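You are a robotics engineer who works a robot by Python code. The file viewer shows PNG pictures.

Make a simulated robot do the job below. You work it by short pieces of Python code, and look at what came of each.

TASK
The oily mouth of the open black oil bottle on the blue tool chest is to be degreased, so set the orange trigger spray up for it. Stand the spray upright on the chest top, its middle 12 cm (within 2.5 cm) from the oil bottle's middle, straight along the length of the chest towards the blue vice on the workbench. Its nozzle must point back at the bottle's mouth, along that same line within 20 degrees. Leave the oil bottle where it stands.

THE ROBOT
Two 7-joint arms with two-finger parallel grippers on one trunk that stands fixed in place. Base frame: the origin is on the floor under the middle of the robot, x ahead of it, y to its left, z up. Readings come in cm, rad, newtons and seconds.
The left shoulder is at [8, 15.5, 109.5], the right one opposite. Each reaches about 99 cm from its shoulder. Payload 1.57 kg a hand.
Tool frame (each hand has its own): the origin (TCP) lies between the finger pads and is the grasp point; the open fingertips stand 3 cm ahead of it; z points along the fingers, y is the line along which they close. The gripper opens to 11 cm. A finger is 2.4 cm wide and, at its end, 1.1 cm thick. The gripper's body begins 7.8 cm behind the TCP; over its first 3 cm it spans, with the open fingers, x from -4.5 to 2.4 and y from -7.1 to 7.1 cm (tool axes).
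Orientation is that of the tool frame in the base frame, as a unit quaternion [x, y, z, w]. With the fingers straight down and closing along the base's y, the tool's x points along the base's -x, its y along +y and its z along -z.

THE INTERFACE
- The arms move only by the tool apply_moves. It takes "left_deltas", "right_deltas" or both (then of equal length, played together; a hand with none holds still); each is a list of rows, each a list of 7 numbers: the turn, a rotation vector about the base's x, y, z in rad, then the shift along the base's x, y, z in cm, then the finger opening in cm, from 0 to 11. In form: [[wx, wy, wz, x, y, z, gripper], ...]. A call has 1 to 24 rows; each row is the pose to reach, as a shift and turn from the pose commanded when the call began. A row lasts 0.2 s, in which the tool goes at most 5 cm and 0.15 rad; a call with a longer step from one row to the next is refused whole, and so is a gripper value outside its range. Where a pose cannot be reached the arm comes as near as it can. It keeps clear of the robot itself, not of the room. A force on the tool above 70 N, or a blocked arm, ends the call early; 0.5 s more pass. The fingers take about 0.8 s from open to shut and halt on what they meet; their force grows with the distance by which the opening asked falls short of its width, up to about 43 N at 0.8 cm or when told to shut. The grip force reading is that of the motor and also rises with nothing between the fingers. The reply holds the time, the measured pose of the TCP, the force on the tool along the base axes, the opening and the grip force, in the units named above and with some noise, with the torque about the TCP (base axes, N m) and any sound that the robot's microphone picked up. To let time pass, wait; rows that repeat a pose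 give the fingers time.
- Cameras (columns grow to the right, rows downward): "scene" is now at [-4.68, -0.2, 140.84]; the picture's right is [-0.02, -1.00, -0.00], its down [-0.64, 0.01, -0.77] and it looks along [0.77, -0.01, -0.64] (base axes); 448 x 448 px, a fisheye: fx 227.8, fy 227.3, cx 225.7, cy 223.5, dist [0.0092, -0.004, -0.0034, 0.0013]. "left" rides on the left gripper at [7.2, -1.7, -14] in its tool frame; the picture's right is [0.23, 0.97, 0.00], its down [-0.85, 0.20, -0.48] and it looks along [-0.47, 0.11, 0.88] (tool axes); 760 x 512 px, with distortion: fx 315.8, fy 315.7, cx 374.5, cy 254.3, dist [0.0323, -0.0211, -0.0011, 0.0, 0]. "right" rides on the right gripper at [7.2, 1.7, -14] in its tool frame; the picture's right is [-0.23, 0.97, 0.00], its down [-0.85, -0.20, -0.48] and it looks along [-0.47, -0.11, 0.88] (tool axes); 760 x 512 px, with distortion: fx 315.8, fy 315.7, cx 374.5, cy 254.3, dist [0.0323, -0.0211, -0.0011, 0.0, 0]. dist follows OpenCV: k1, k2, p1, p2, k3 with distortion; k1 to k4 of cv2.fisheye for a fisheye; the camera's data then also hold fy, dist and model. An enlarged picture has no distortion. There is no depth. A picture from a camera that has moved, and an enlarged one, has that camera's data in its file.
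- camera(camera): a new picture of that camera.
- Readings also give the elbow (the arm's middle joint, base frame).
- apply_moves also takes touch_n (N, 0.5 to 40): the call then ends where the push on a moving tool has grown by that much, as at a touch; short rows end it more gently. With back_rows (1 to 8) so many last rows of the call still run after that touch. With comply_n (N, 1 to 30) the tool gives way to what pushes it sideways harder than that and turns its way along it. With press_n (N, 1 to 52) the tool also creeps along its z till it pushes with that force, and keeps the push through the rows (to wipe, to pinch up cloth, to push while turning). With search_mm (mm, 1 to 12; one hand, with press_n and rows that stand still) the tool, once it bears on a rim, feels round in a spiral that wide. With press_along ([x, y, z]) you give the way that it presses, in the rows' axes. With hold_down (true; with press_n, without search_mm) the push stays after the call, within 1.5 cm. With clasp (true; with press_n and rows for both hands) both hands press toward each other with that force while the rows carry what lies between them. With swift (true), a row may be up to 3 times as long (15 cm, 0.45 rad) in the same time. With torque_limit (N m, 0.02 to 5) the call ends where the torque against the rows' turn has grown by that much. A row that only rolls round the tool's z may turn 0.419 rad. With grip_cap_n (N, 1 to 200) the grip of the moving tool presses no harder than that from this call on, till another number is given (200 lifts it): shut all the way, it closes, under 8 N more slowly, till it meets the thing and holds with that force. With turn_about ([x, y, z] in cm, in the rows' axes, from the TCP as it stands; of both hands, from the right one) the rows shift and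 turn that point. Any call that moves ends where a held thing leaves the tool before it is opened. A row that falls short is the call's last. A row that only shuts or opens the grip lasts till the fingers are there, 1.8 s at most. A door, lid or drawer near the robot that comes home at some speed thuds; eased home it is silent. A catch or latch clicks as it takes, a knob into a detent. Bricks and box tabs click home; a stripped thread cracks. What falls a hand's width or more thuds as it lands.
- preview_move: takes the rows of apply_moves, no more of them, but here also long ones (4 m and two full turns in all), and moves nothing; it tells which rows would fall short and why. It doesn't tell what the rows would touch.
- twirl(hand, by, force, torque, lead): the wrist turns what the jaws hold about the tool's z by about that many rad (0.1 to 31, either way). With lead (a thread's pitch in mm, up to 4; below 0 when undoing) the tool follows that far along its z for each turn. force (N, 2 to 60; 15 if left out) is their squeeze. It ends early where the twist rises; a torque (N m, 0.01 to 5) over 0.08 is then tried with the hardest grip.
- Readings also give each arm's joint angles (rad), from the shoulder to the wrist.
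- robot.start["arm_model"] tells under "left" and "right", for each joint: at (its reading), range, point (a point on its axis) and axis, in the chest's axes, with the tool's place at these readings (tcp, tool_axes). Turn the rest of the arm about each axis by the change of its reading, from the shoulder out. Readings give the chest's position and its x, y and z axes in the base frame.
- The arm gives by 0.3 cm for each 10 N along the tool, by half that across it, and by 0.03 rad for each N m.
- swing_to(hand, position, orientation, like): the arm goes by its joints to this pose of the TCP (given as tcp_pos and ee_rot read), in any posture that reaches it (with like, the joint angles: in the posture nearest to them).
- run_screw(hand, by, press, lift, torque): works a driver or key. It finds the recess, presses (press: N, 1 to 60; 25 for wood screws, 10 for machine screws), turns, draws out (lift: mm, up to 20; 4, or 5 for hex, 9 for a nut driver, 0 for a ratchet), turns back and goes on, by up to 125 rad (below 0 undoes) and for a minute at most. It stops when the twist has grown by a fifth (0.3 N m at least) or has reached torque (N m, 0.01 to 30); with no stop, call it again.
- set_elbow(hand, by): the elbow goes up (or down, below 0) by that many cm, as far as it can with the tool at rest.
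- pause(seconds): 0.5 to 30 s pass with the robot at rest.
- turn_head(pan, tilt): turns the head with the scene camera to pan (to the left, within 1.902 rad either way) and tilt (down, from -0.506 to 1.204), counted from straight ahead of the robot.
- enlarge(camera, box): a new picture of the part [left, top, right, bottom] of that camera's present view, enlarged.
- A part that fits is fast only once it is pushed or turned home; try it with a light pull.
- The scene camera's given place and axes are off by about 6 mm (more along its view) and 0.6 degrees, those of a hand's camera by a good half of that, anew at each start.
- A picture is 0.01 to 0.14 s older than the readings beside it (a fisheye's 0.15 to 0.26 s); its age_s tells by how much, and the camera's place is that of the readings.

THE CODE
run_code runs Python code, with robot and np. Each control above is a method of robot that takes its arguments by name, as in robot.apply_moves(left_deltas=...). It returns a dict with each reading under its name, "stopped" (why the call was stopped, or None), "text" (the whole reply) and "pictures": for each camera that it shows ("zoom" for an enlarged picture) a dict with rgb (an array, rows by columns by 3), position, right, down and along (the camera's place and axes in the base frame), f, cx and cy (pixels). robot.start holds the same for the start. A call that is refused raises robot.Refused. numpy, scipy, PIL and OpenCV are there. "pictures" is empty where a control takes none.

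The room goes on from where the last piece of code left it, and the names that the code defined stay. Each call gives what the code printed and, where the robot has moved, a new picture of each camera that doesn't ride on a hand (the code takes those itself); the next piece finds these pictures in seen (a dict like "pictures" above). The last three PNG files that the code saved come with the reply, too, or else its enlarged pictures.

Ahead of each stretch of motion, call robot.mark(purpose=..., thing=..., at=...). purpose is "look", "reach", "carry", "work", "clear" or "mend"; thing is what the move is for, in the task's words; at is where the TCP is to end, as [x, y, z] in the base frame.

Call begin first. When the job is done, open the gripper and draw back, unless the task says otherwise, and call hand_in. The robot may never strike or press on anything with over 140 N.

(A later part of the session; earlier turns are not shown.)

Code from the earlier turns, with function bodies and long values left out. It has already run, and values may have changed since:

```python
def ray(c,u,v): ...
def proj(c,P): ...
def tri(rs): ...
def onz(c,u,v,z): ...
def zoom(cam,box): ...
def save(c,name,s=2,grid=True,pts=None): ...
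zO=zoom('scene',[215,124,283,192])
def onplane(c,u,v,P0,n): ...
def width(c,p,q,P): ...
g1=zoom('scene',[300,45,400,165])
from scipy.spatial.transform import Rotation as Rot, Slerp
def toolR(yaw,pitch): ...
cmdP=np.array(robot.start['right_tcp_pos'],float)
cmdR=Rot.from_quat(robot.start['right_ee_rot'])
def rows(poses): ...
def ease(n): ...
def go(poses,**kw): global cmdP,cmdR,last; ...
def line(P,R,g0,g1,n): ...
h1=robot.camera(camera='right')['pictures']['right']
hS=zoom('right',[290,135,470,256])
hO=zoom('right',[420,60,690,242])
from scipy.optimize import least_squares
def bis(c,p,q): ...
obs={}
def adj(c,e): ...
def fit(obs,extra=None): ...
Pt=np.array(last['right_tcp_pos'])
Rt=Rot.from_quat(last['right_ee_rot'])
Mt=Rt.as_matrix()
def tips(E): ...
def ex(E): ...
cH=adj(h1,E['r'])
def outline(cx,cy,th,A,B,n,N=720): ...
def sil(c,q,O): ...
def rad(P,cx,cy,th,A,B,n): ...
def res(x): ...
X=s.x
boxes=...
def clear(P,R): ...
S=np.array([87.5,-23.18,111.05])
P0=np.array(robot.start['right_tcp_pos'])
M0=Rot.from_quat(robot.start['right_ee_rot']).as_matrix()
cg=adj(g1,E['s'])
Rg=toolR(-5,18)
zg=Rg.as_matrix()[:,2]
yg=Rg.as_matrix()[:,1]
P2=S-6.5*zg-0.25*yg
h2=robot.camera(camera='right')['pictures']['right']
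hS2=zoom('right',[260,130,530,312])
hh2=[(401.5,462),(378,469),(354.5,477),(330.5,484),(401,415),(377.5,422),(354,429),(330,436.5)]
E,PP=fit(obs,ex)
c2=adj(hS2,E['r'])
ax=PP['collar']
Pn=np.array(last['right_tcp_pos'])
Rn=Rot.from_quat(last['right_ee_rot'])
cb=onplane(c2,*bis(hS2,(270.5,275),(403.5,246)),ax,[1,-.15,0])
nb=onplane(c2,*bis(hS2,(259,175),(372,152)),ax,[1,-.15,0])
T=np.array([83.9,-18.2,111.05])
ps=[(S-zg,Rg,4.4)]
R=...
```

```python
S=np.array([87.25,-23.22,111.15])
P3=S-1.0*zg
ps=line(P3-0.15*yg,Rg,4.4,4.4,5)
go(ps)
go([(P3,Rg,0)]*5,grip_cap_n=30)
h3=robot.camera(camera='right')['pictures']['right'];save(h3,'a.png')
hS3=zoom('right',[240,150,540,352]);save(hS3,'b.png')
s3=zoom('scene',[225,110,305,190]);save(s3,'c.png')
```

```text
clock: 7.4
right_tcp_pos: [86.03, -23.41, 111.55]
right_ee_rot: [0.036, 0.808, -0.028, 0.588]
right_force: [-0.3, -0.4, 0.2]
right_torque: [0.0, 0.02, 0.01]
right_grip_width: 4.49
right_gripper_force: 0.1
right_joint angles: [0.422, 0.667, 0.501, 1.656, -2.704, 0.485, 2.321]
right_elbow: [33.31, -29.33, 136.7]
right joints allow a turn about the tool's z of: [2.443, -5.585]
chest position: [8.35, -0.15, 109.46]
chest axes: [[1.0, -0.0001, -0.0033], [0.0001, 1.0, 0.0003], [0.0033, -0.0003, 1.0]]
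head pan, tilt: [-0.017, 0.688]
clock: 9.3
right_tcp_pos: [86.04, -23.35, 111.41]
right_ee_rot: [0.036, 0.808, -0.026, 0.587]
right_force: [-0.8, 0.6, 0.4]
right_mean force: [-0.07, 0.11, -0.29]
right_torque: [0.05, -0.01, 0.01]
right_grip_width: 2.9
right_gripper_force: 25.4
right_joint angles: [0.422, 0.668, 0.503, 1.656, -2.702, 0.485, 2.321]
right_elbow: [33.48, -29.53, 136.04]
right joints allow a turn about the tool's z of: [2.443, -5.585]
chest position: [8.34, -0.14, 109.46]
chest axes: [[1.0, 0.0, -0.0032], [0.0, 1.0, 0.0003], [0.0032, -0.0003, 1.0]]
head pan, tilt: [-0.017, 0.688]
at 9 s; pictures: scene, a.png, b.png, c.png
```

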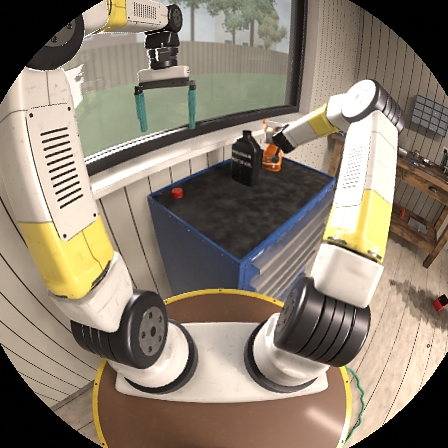

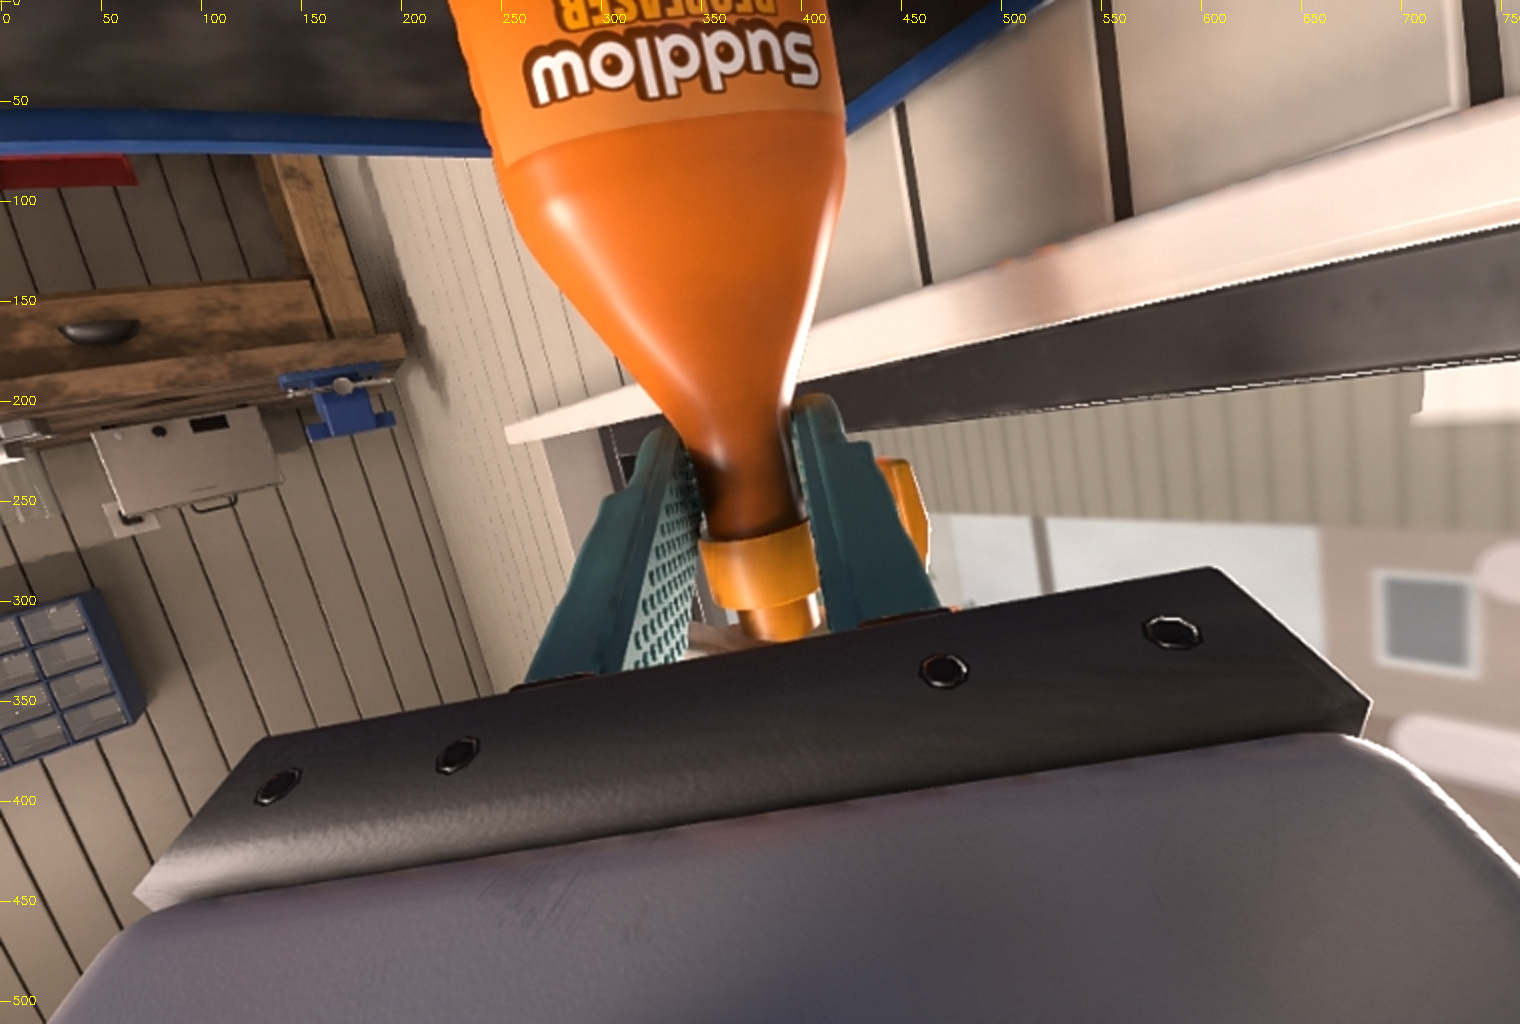

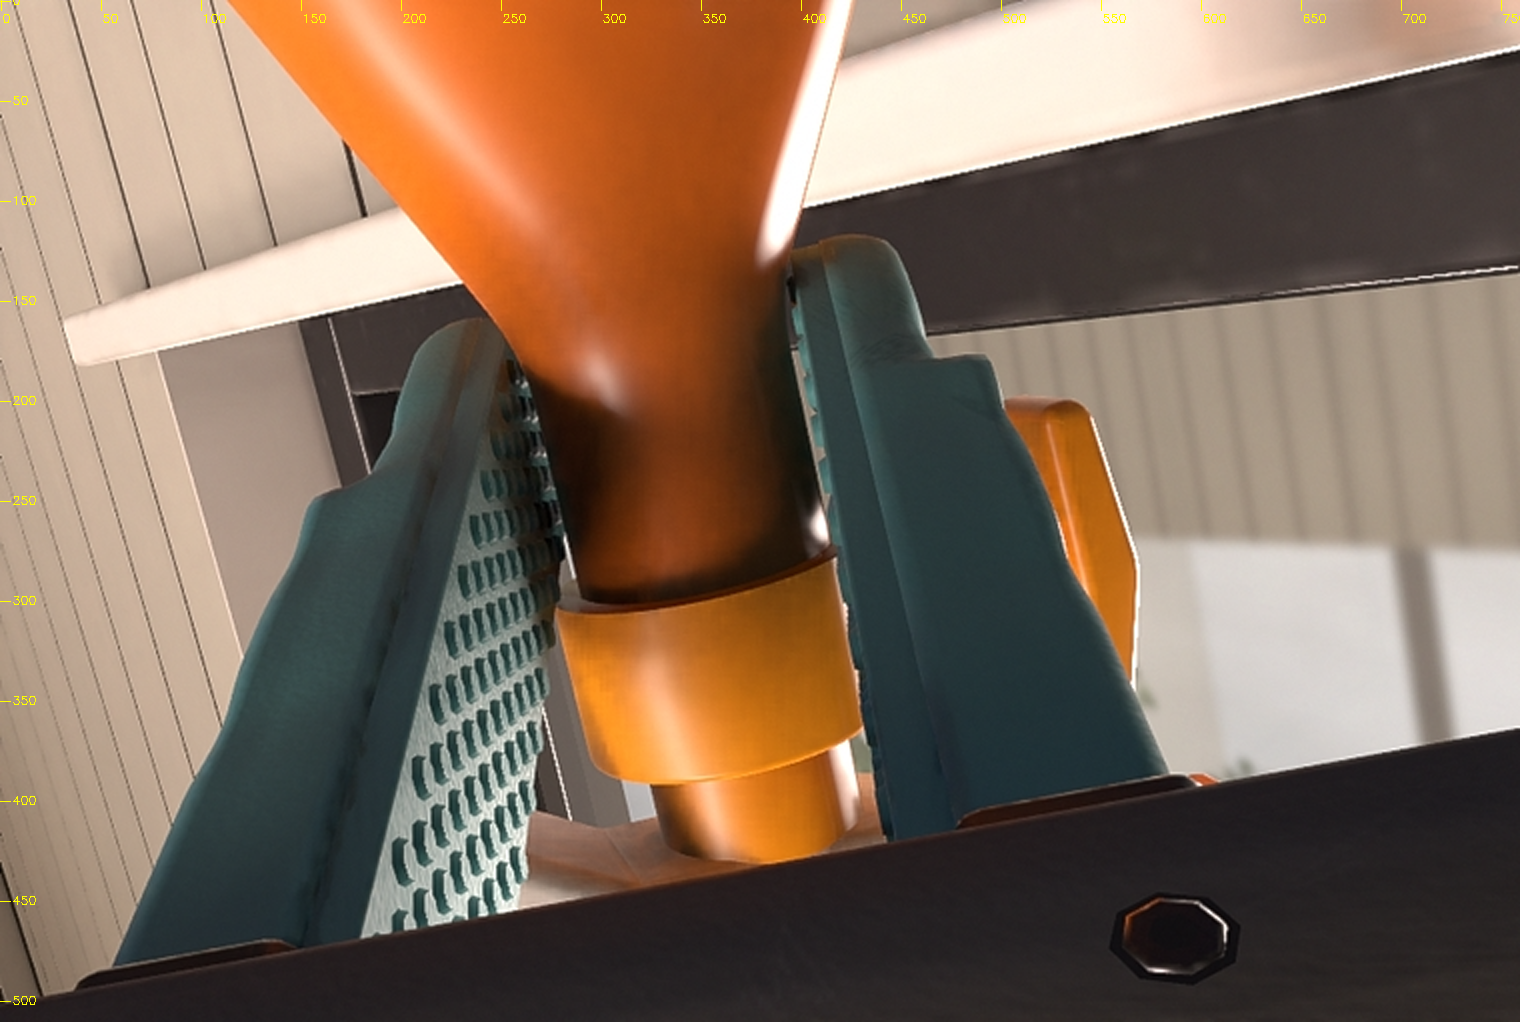

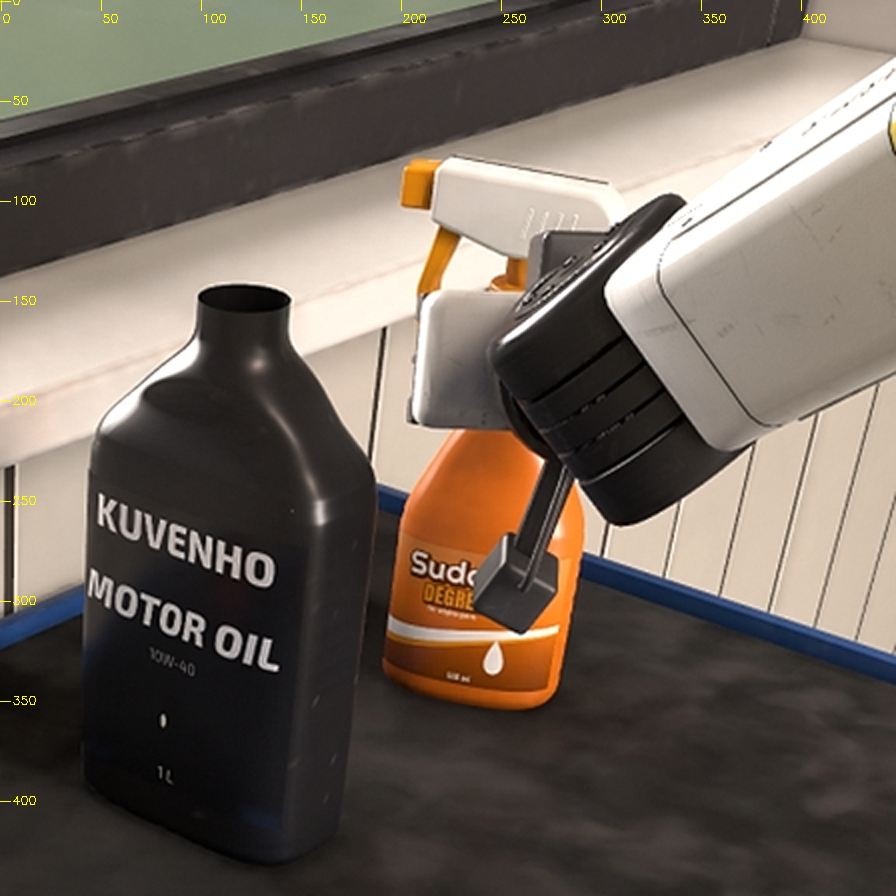

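```python
cmdP=np.array(last['right_tcp_pos'],float)
off=Rg.inv().apply(S-cmdP);print(off)
OIL=np.array([75.45,-9.78]);u=np.array([np.cos(np.radians(-45.1)),np.sin(np.radians(-45.1))])
T=np.r_[OIL+12*u,S[2]]
sm=lambda t:(lambda s:s*s*(3-2*s))(np.clip(t,0,1))
Y1=67.
ps=[]
for i in range(1,25):
    t=sm((i-2)/22);h=2.5*sm(i/5)-1.3*sm((i-18)/6)
    R=toolR(-5+(Y1+5)*t,18);ps.append((S+(T-S)*t+[0,0,h]-R.apply(off),R,0))
Rp=toolR(Y1,18);Pp=T-Rp.apply(off)
print(T,Pp,robot.preview_move(right_deltas=rows(ps))['text'],[min(clear(P,R).values()) for P,R,g in ps])
robot.mark(purpose='carry',thing='orange trigger spray',at=[float(v) for v in Pp])
go(ps)
h4=robot.camera(camera='right')['pictures']['right'];save(h4,'a.png')
s4=zoom('scene',[220,110,300,190]);save(s4,'c.png')
```

```text
[-0.12171179  0.23496376  1.21596804]
[ 83.92045885 -18.28007805 111.15      ] [ 83.67018563 -19.47102865 111.41      ] every row is in reach [2.0, 2.3, 2.8, 3.3, 3.6, 3.8, 4.1, 4.4, 4.8, 5.1, 5.4, 5.8, 6.3, 6.6, 6.3, 5.9, 5.4, 5.0, 4.7, 4.4, 4.2, 4.0, 3.8, 3.8]
clock: 15.3
right_tcp_pos: [83.79, -19.34, 112.81]
right_ee_rot: [-0.447, 0.675, 0.325, 0.489]
right_force: [0.1, -0.4, -5.2]
right_torque: [-0.1, 0.04, -0.02]
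right_grip_width: 2.89
right_gripper_force: 25.1
right_joint angles: [0.515, 1.056, 0.545, 0.744, -2.485, -1.262, 1.492]
right_elbow: [40.08, -33.79, 122.91]
right joints allow a turn about the tool's z of: [1.571, -4.538]
chest position: [8.41, -0.09, 109.45]
chest axes: [[1.0, 0.0, -0.0038], [0.0, 1.0, 0.0006], [0.0038, -0.0006, 1.0]]
head pan, tilt: [-0.017, 0.688]
at 15 s; pictures: scene, a.png, c.png
```

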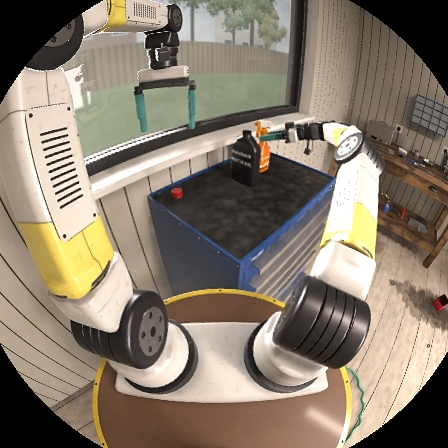

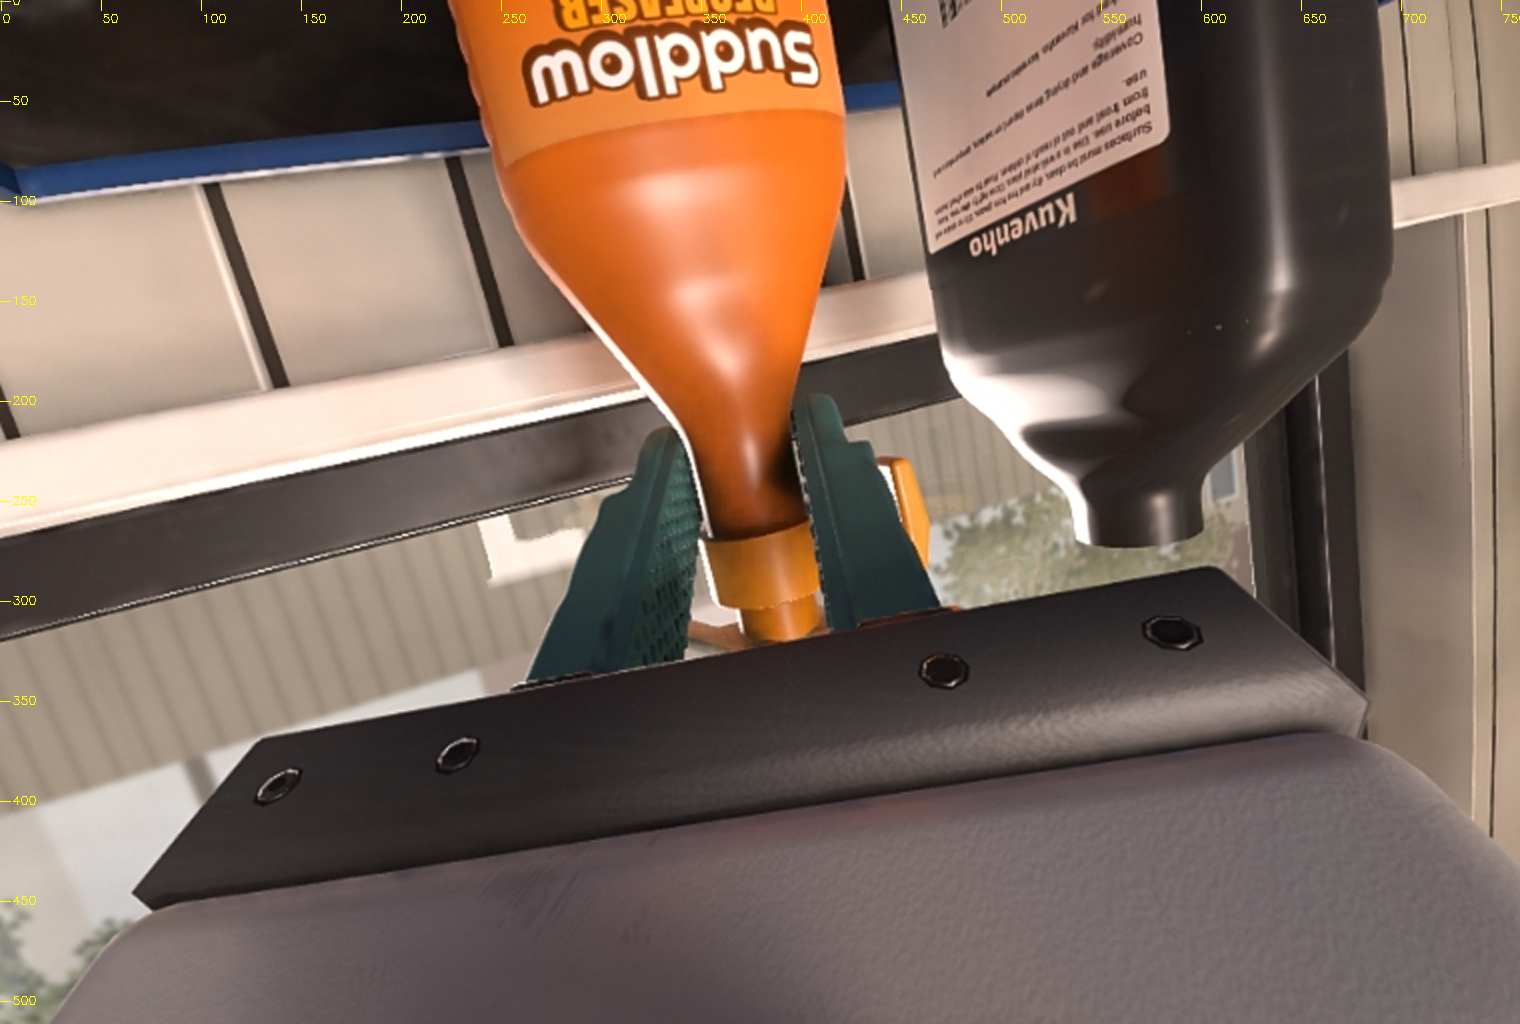

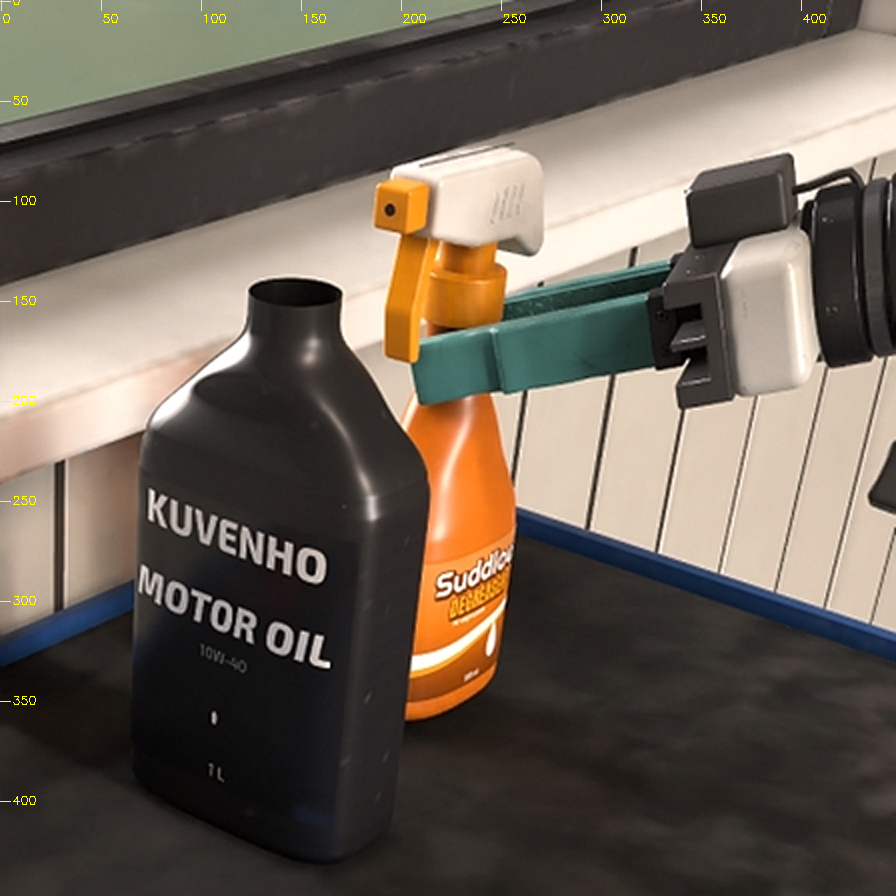

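```python
obs['mouth'].append(('r',h4,bis(h4,(537.5,268),(601.5,264))))
E,PP=fit(obs,ex);print('mouth',PP['mouth'],'collar0',PP['collar'])
cO=adj(zO,E['s']);cH=adj(h1,E['r']);cHO=adj(hO,E['r']);c4=adj(h4,E['r']);cH2=adj(h2,E['r'])
def res(x):
    zm=x[0];po=x[1:7];r=[];O=outline(*po)
    for c,q in [(cO,(108,300)),(cO,(111,200)),(cO,(287,230)),(cO,(278,300)),(cHO,(59,10)),(cHO,(73,100)),(cHO,(721,5)),(cH,(433,20)),(cH,(677,20)),(c4,(446,20)),(c4,(462,120)),(c4,(690,20)),(c4,(696,110)),(cH2,(662,50))]: r.append(sil(c,q,O)/.1)
    for q in [(110,370),(125,383),(160,399),(195,412),(222,416.5),(250,410),(264,397)]: r.append(rad(onz(cO,*q,zm+.15),*po)/.25)
    return r+[(po[5]-5)/2,(zm-96.2)/1]
s=least_squares(res,X[:7]);print(s.cost,s.x.round(2));XO=s.x
Pn=np.array(last['right_tcp_pos']);Rn=Rot.from_quat(last['right_ee_rot'])
N=Pn+Rn.apply(off);print('neck by hand',N)
cs4=adj(s4,E['s'])
print('collar tri',tri([ray(cs4,232.5,157.5),ray(c4,*bis(c4,(349.5,270),(404,259)))]))
for O_ in (PP['mouth'][:2],XO[1:3]):
    v=N[:2]-O_;print(np.linalg.norm(v),np.degrees(np.arctan2(v[1],v[0])))
# nozzle hole: 6.0 cm from the axis
o,d=ray(cs4,194.5,104.5)
for ang in (125,130,135,140,145):
    P=N[:2]+6.05*np.array([np.cos(np.radians(ang)),np.sin(np.radians(ang))]);nn=np.array([-d[1],d[0]]);print(ang,round((P-o[:2])@nn/np.linalg.norm(nn),2))
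# chest back rim direction from the hand camera
r1=onz(c4,40,97,97.1);r2=onz(c4,440,53,97.1);print(r1,r2,np.degrees(np.arctan2(*(r1-r2)[1::-1])))
```

```text
cost 7.334183281152472 {'s': array([ 0.058,  0.185, -0.752, -0.001,  0.006, -0.005]), 'l': array([-0.098, -0.22 ,  0.178,  0.003,  0.001,  0.001]), 'r': array([ 0.106,  0.118,  0.429, -0.006,  0.002,  0.002])}
mouth [ 75.45845793  -9.81941643 117.40226189] collar0 [ 87.44071621 -23.2319813  112.59153697]
4.92338529899195 [96.6  75.44 -9.78  0.77  5.98  3.15  3.31]
neck by hand [ 84.03779286 -18.14889344 112.548344  ]
collar tri (array([ 84.46989945, -17.90875771, 113.92756893]), [0.11, 0.11])
11.957640867576451 -44.15341404968013
11.996281505394464 -44.21954578425891
125 0.58
130 0.19
135 -0.22
140 -0.66
145 -1.12
[110.45249797 -19.26433884  97.1       ] [84.52284485  6.3254274  97.1       ] -44.622010467654874
at 15 s; pictures: none, as the robot has not moved
```

```python
cmdP=np.array(last['right_tcp_pos'],float)
ps=[(cmdP+np.array([-0.18*min(1,i/3),-0.25*min(1,i/3),-dz]),Rp,0) for i,dz in enumerate([.3,.65,.95,1.15,1.3,1.45,1.6,1.75],1)]
go(ps,touch_n=4)
s5=zoom('scene',[220,110,300,190]);save(s5,'c.png')
```

```text
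clock: 17.3
right_tcp_pos: [83.65, -19.59, 111.35]
right_ee_rot: [-0.447, 0.675, 0.325, 0.49]
right_force: [0.4, -0.1, -4.5]
right_torque: [-0.05, -0.06, -0.02]
right_grip_width: 2.89
right_gripper_force: 25.6
right_joint angles: [0.529, 1.059, 0.541, 0.778, -2.473, -1.246, 1.459]
right_elbow: [40.03, -34.1, 123.02]
right joints allow a turn about the tool's z of: [1.571, -4.538]
chest position: [8.41, -0.1, 109.45]
chest axes: [[1.0, 0.0, -0.0037], [0.0, 1.0, 0.0007], [0.0037, -0.0007, 1.0]]
head pan, tilt: [-0.017, 0.688]
stopped in row 7 (right hand): the force on the tool changed by as much as was asked; the commanded pose now lies on the row's line, as far along as the tool got
at 17 s; pictures: scene, c.png
```

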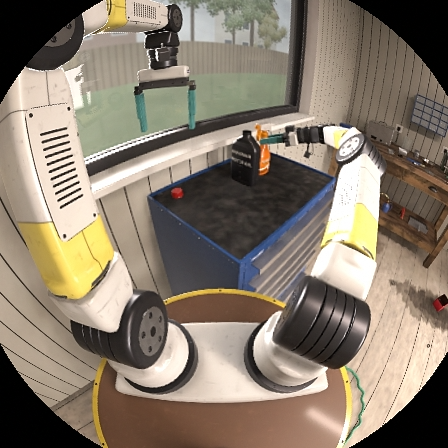

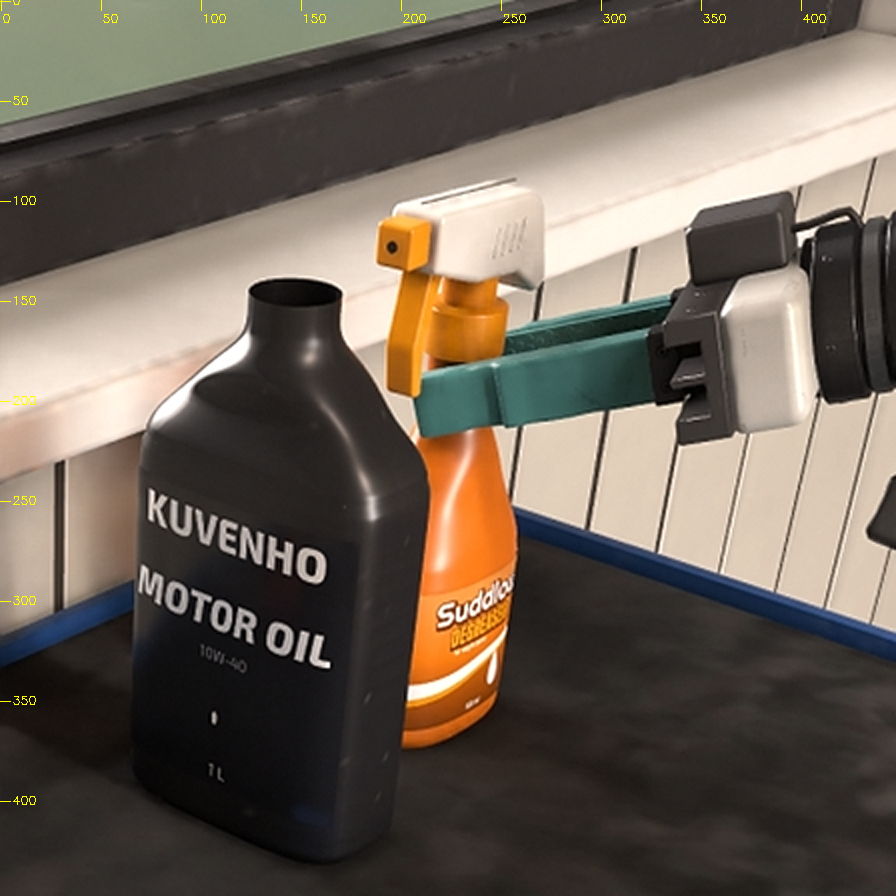

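```python
cmdP=np.array(last['right_tcp_pos'],float);cmdR=Rp
zp=Rp.as_matrix()[:,2];yp=Rp.as_matrix()[:,1]
P0=cmdP+[0,0,-0.05]
ps=[(P0,Rp,4.3)]*3+[(P0-0.1*yp,Rp,4.3)]
for i in range(1,15):
    d=14*sm(i/14);w=sm((i-6)/8)
    ps.append((P0-0.1*yp-d*zp+w*np.array([-7,0,3.]),toolR(Y1-22*w,18),4.3+(9-4.3)*sm((i-7)/7)))
pv=robot.preview_move(right_deltas=rows(ps))['text'];print(pv,[min(clear(P,R).values()) for P,R,g in ps],ps[-1][0])
if pv.startswith('every row'):
    robot.mark(purpose='clear',thing='orange trigger spray',at=[float(v) for v in ps[-1][0]])
    go(ps)
    h6=robot.camera(camera='right')['pictures']['right'];save(h6,'a.png')
    s6=zoom('scene',[220,110,300,190]);save(s6,'c.png')
```

```text
every row is in reach [3.7, 3.7, 3.7, 3.8, 3.9, 4.1, 4.5, 5.0, 5.7, 6.5, 7.4, 8.2, 9.2, 10.3, 11.4, 12.5, 13.2, 13.5] [ 71.53954708 -31.88540306 118.62623792]
clock: 22.0
right_tcp_pos: [71.43, -31.94, 118.51]
right_ee_rot: [-0.309, 0.747, 0.225, 0.544]
right_force: [-0.4, 0.0, 0.2]
right_torque: [0.0, 0.02, 0.0]
right_grip_width: 9.05
right_gripper_force: 0.1
right_joint angles: [0.972, 0.562, 0.609, 1.503, -2.159, -0.956, 1.25]
right_elbow: [23.27, -38.55, 137.57]
right joints allow a turn about the tool's z of: [1.745, -4.712]
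chest position: [8.34, -0.13, 109.54]
chest axes: [[1.0, -0.0001, -0.0029], [0.0001, 1.0, 0.0008], [0.0029, -0.0008, 1.0]]
head pan, tilt: [-0.017, 0.688]
at 22 s; pictures: scene, a.png, c.png
```

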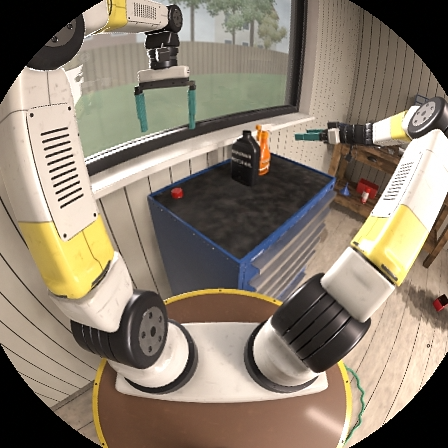

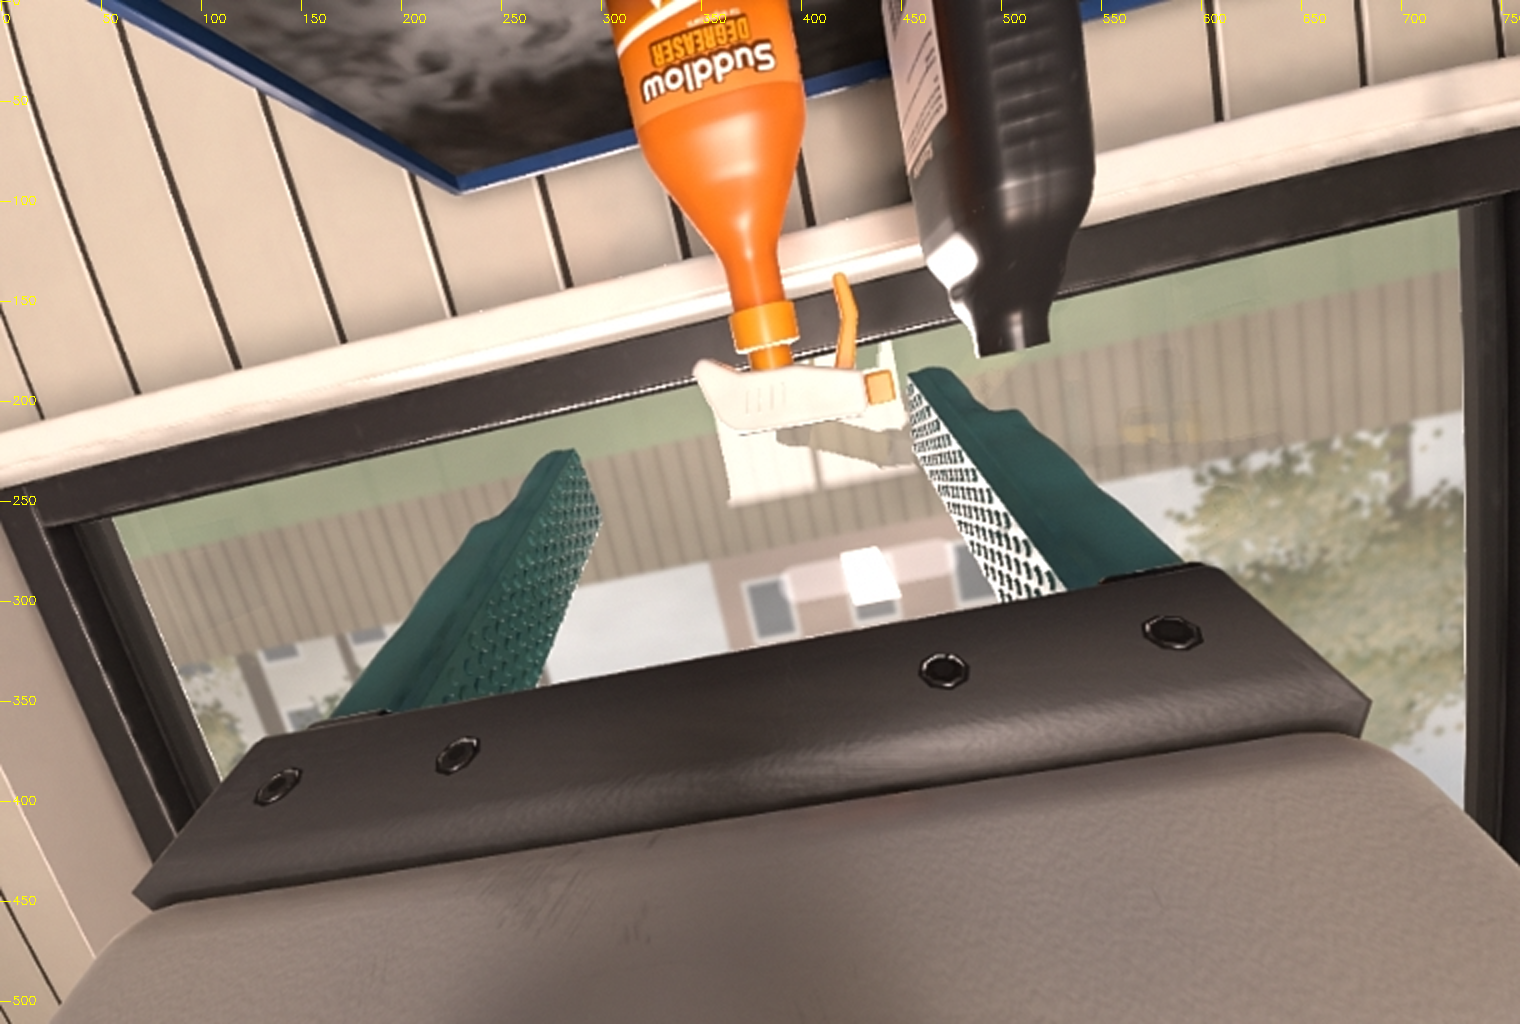

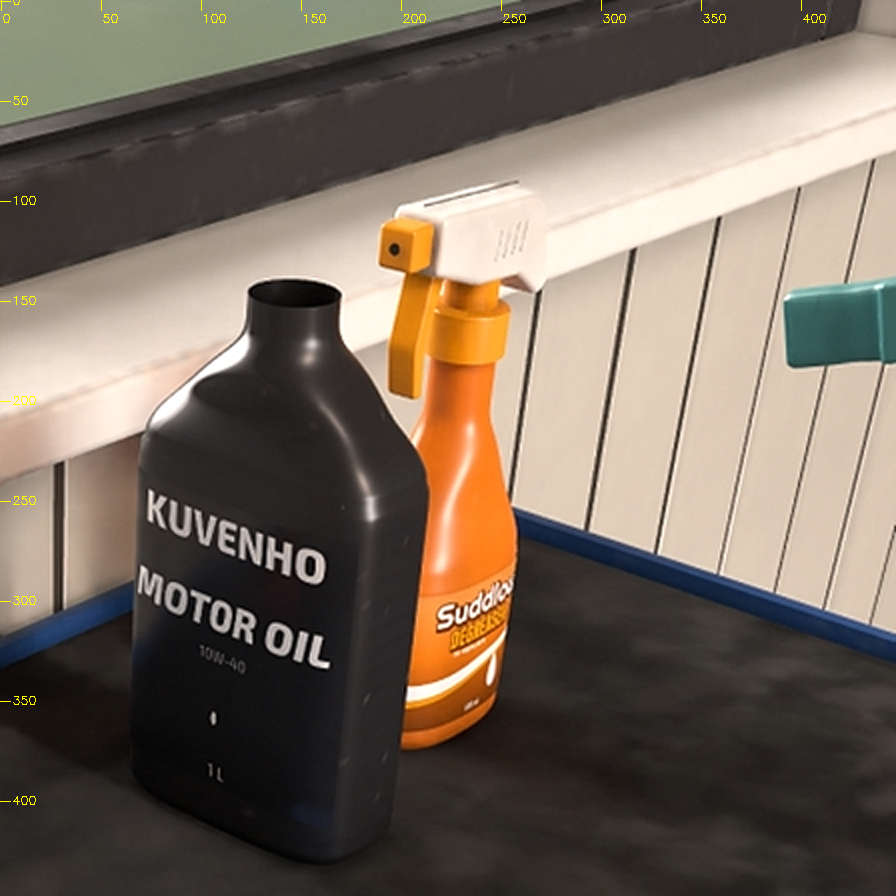

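```python
c6=adj(h6,E['r']);cs6=adj(s6,E['s'])
Mo,e1=tri([ray(cs6,147,146),ray(c6,*bis(c6,(489,178),(525,171)))])
Co,e2=tri([ray(cs6,233.5,176),ray(c6,*bis(c6,(364.5,158),(396.5,151.5)))])
No,e3=tri([ray(cs6,197,124),ray(c6,446.5,192)])
print(Mo,e1,Co,e2,No,e3)
v=(Co-Mo)[:2];w=(No-Co)[:2]
print('dist',np.linalg.norm(v),'dir',np.degrees(np.arctan2(v[1],v[0])),'nozzle',np.degrees(np.arctan2(w[1],w[0])),np.linalg.norm(w))
print('mouth start/now in scene',onz(adj(zO,E['s']),208,64.5,117.4),onz(cs6,147,146,117.4))
```

```text
[ 75.57184541  -9.85391227 117.3553448 ] [0.01, 0.01] [ 84.11719416 -18.10653953 112.55371713] [0.04, 0.04] [ 79.91160991 -14.03840723 117.70285598] [0.02, 0.02]
dist 11.87976607364265 dir -44.001664923148645 nozzle 135.95177208945734 5.851208364775829
mouth start/now in scene [ 75.33738135  -9.82414548 117.4       ] [ 75.46908737  -9.84364682 117.4       ]
at 22 s; pictures: none, as the robot has not moved
```

Request:
hand_in()

```text
Handed in.
```

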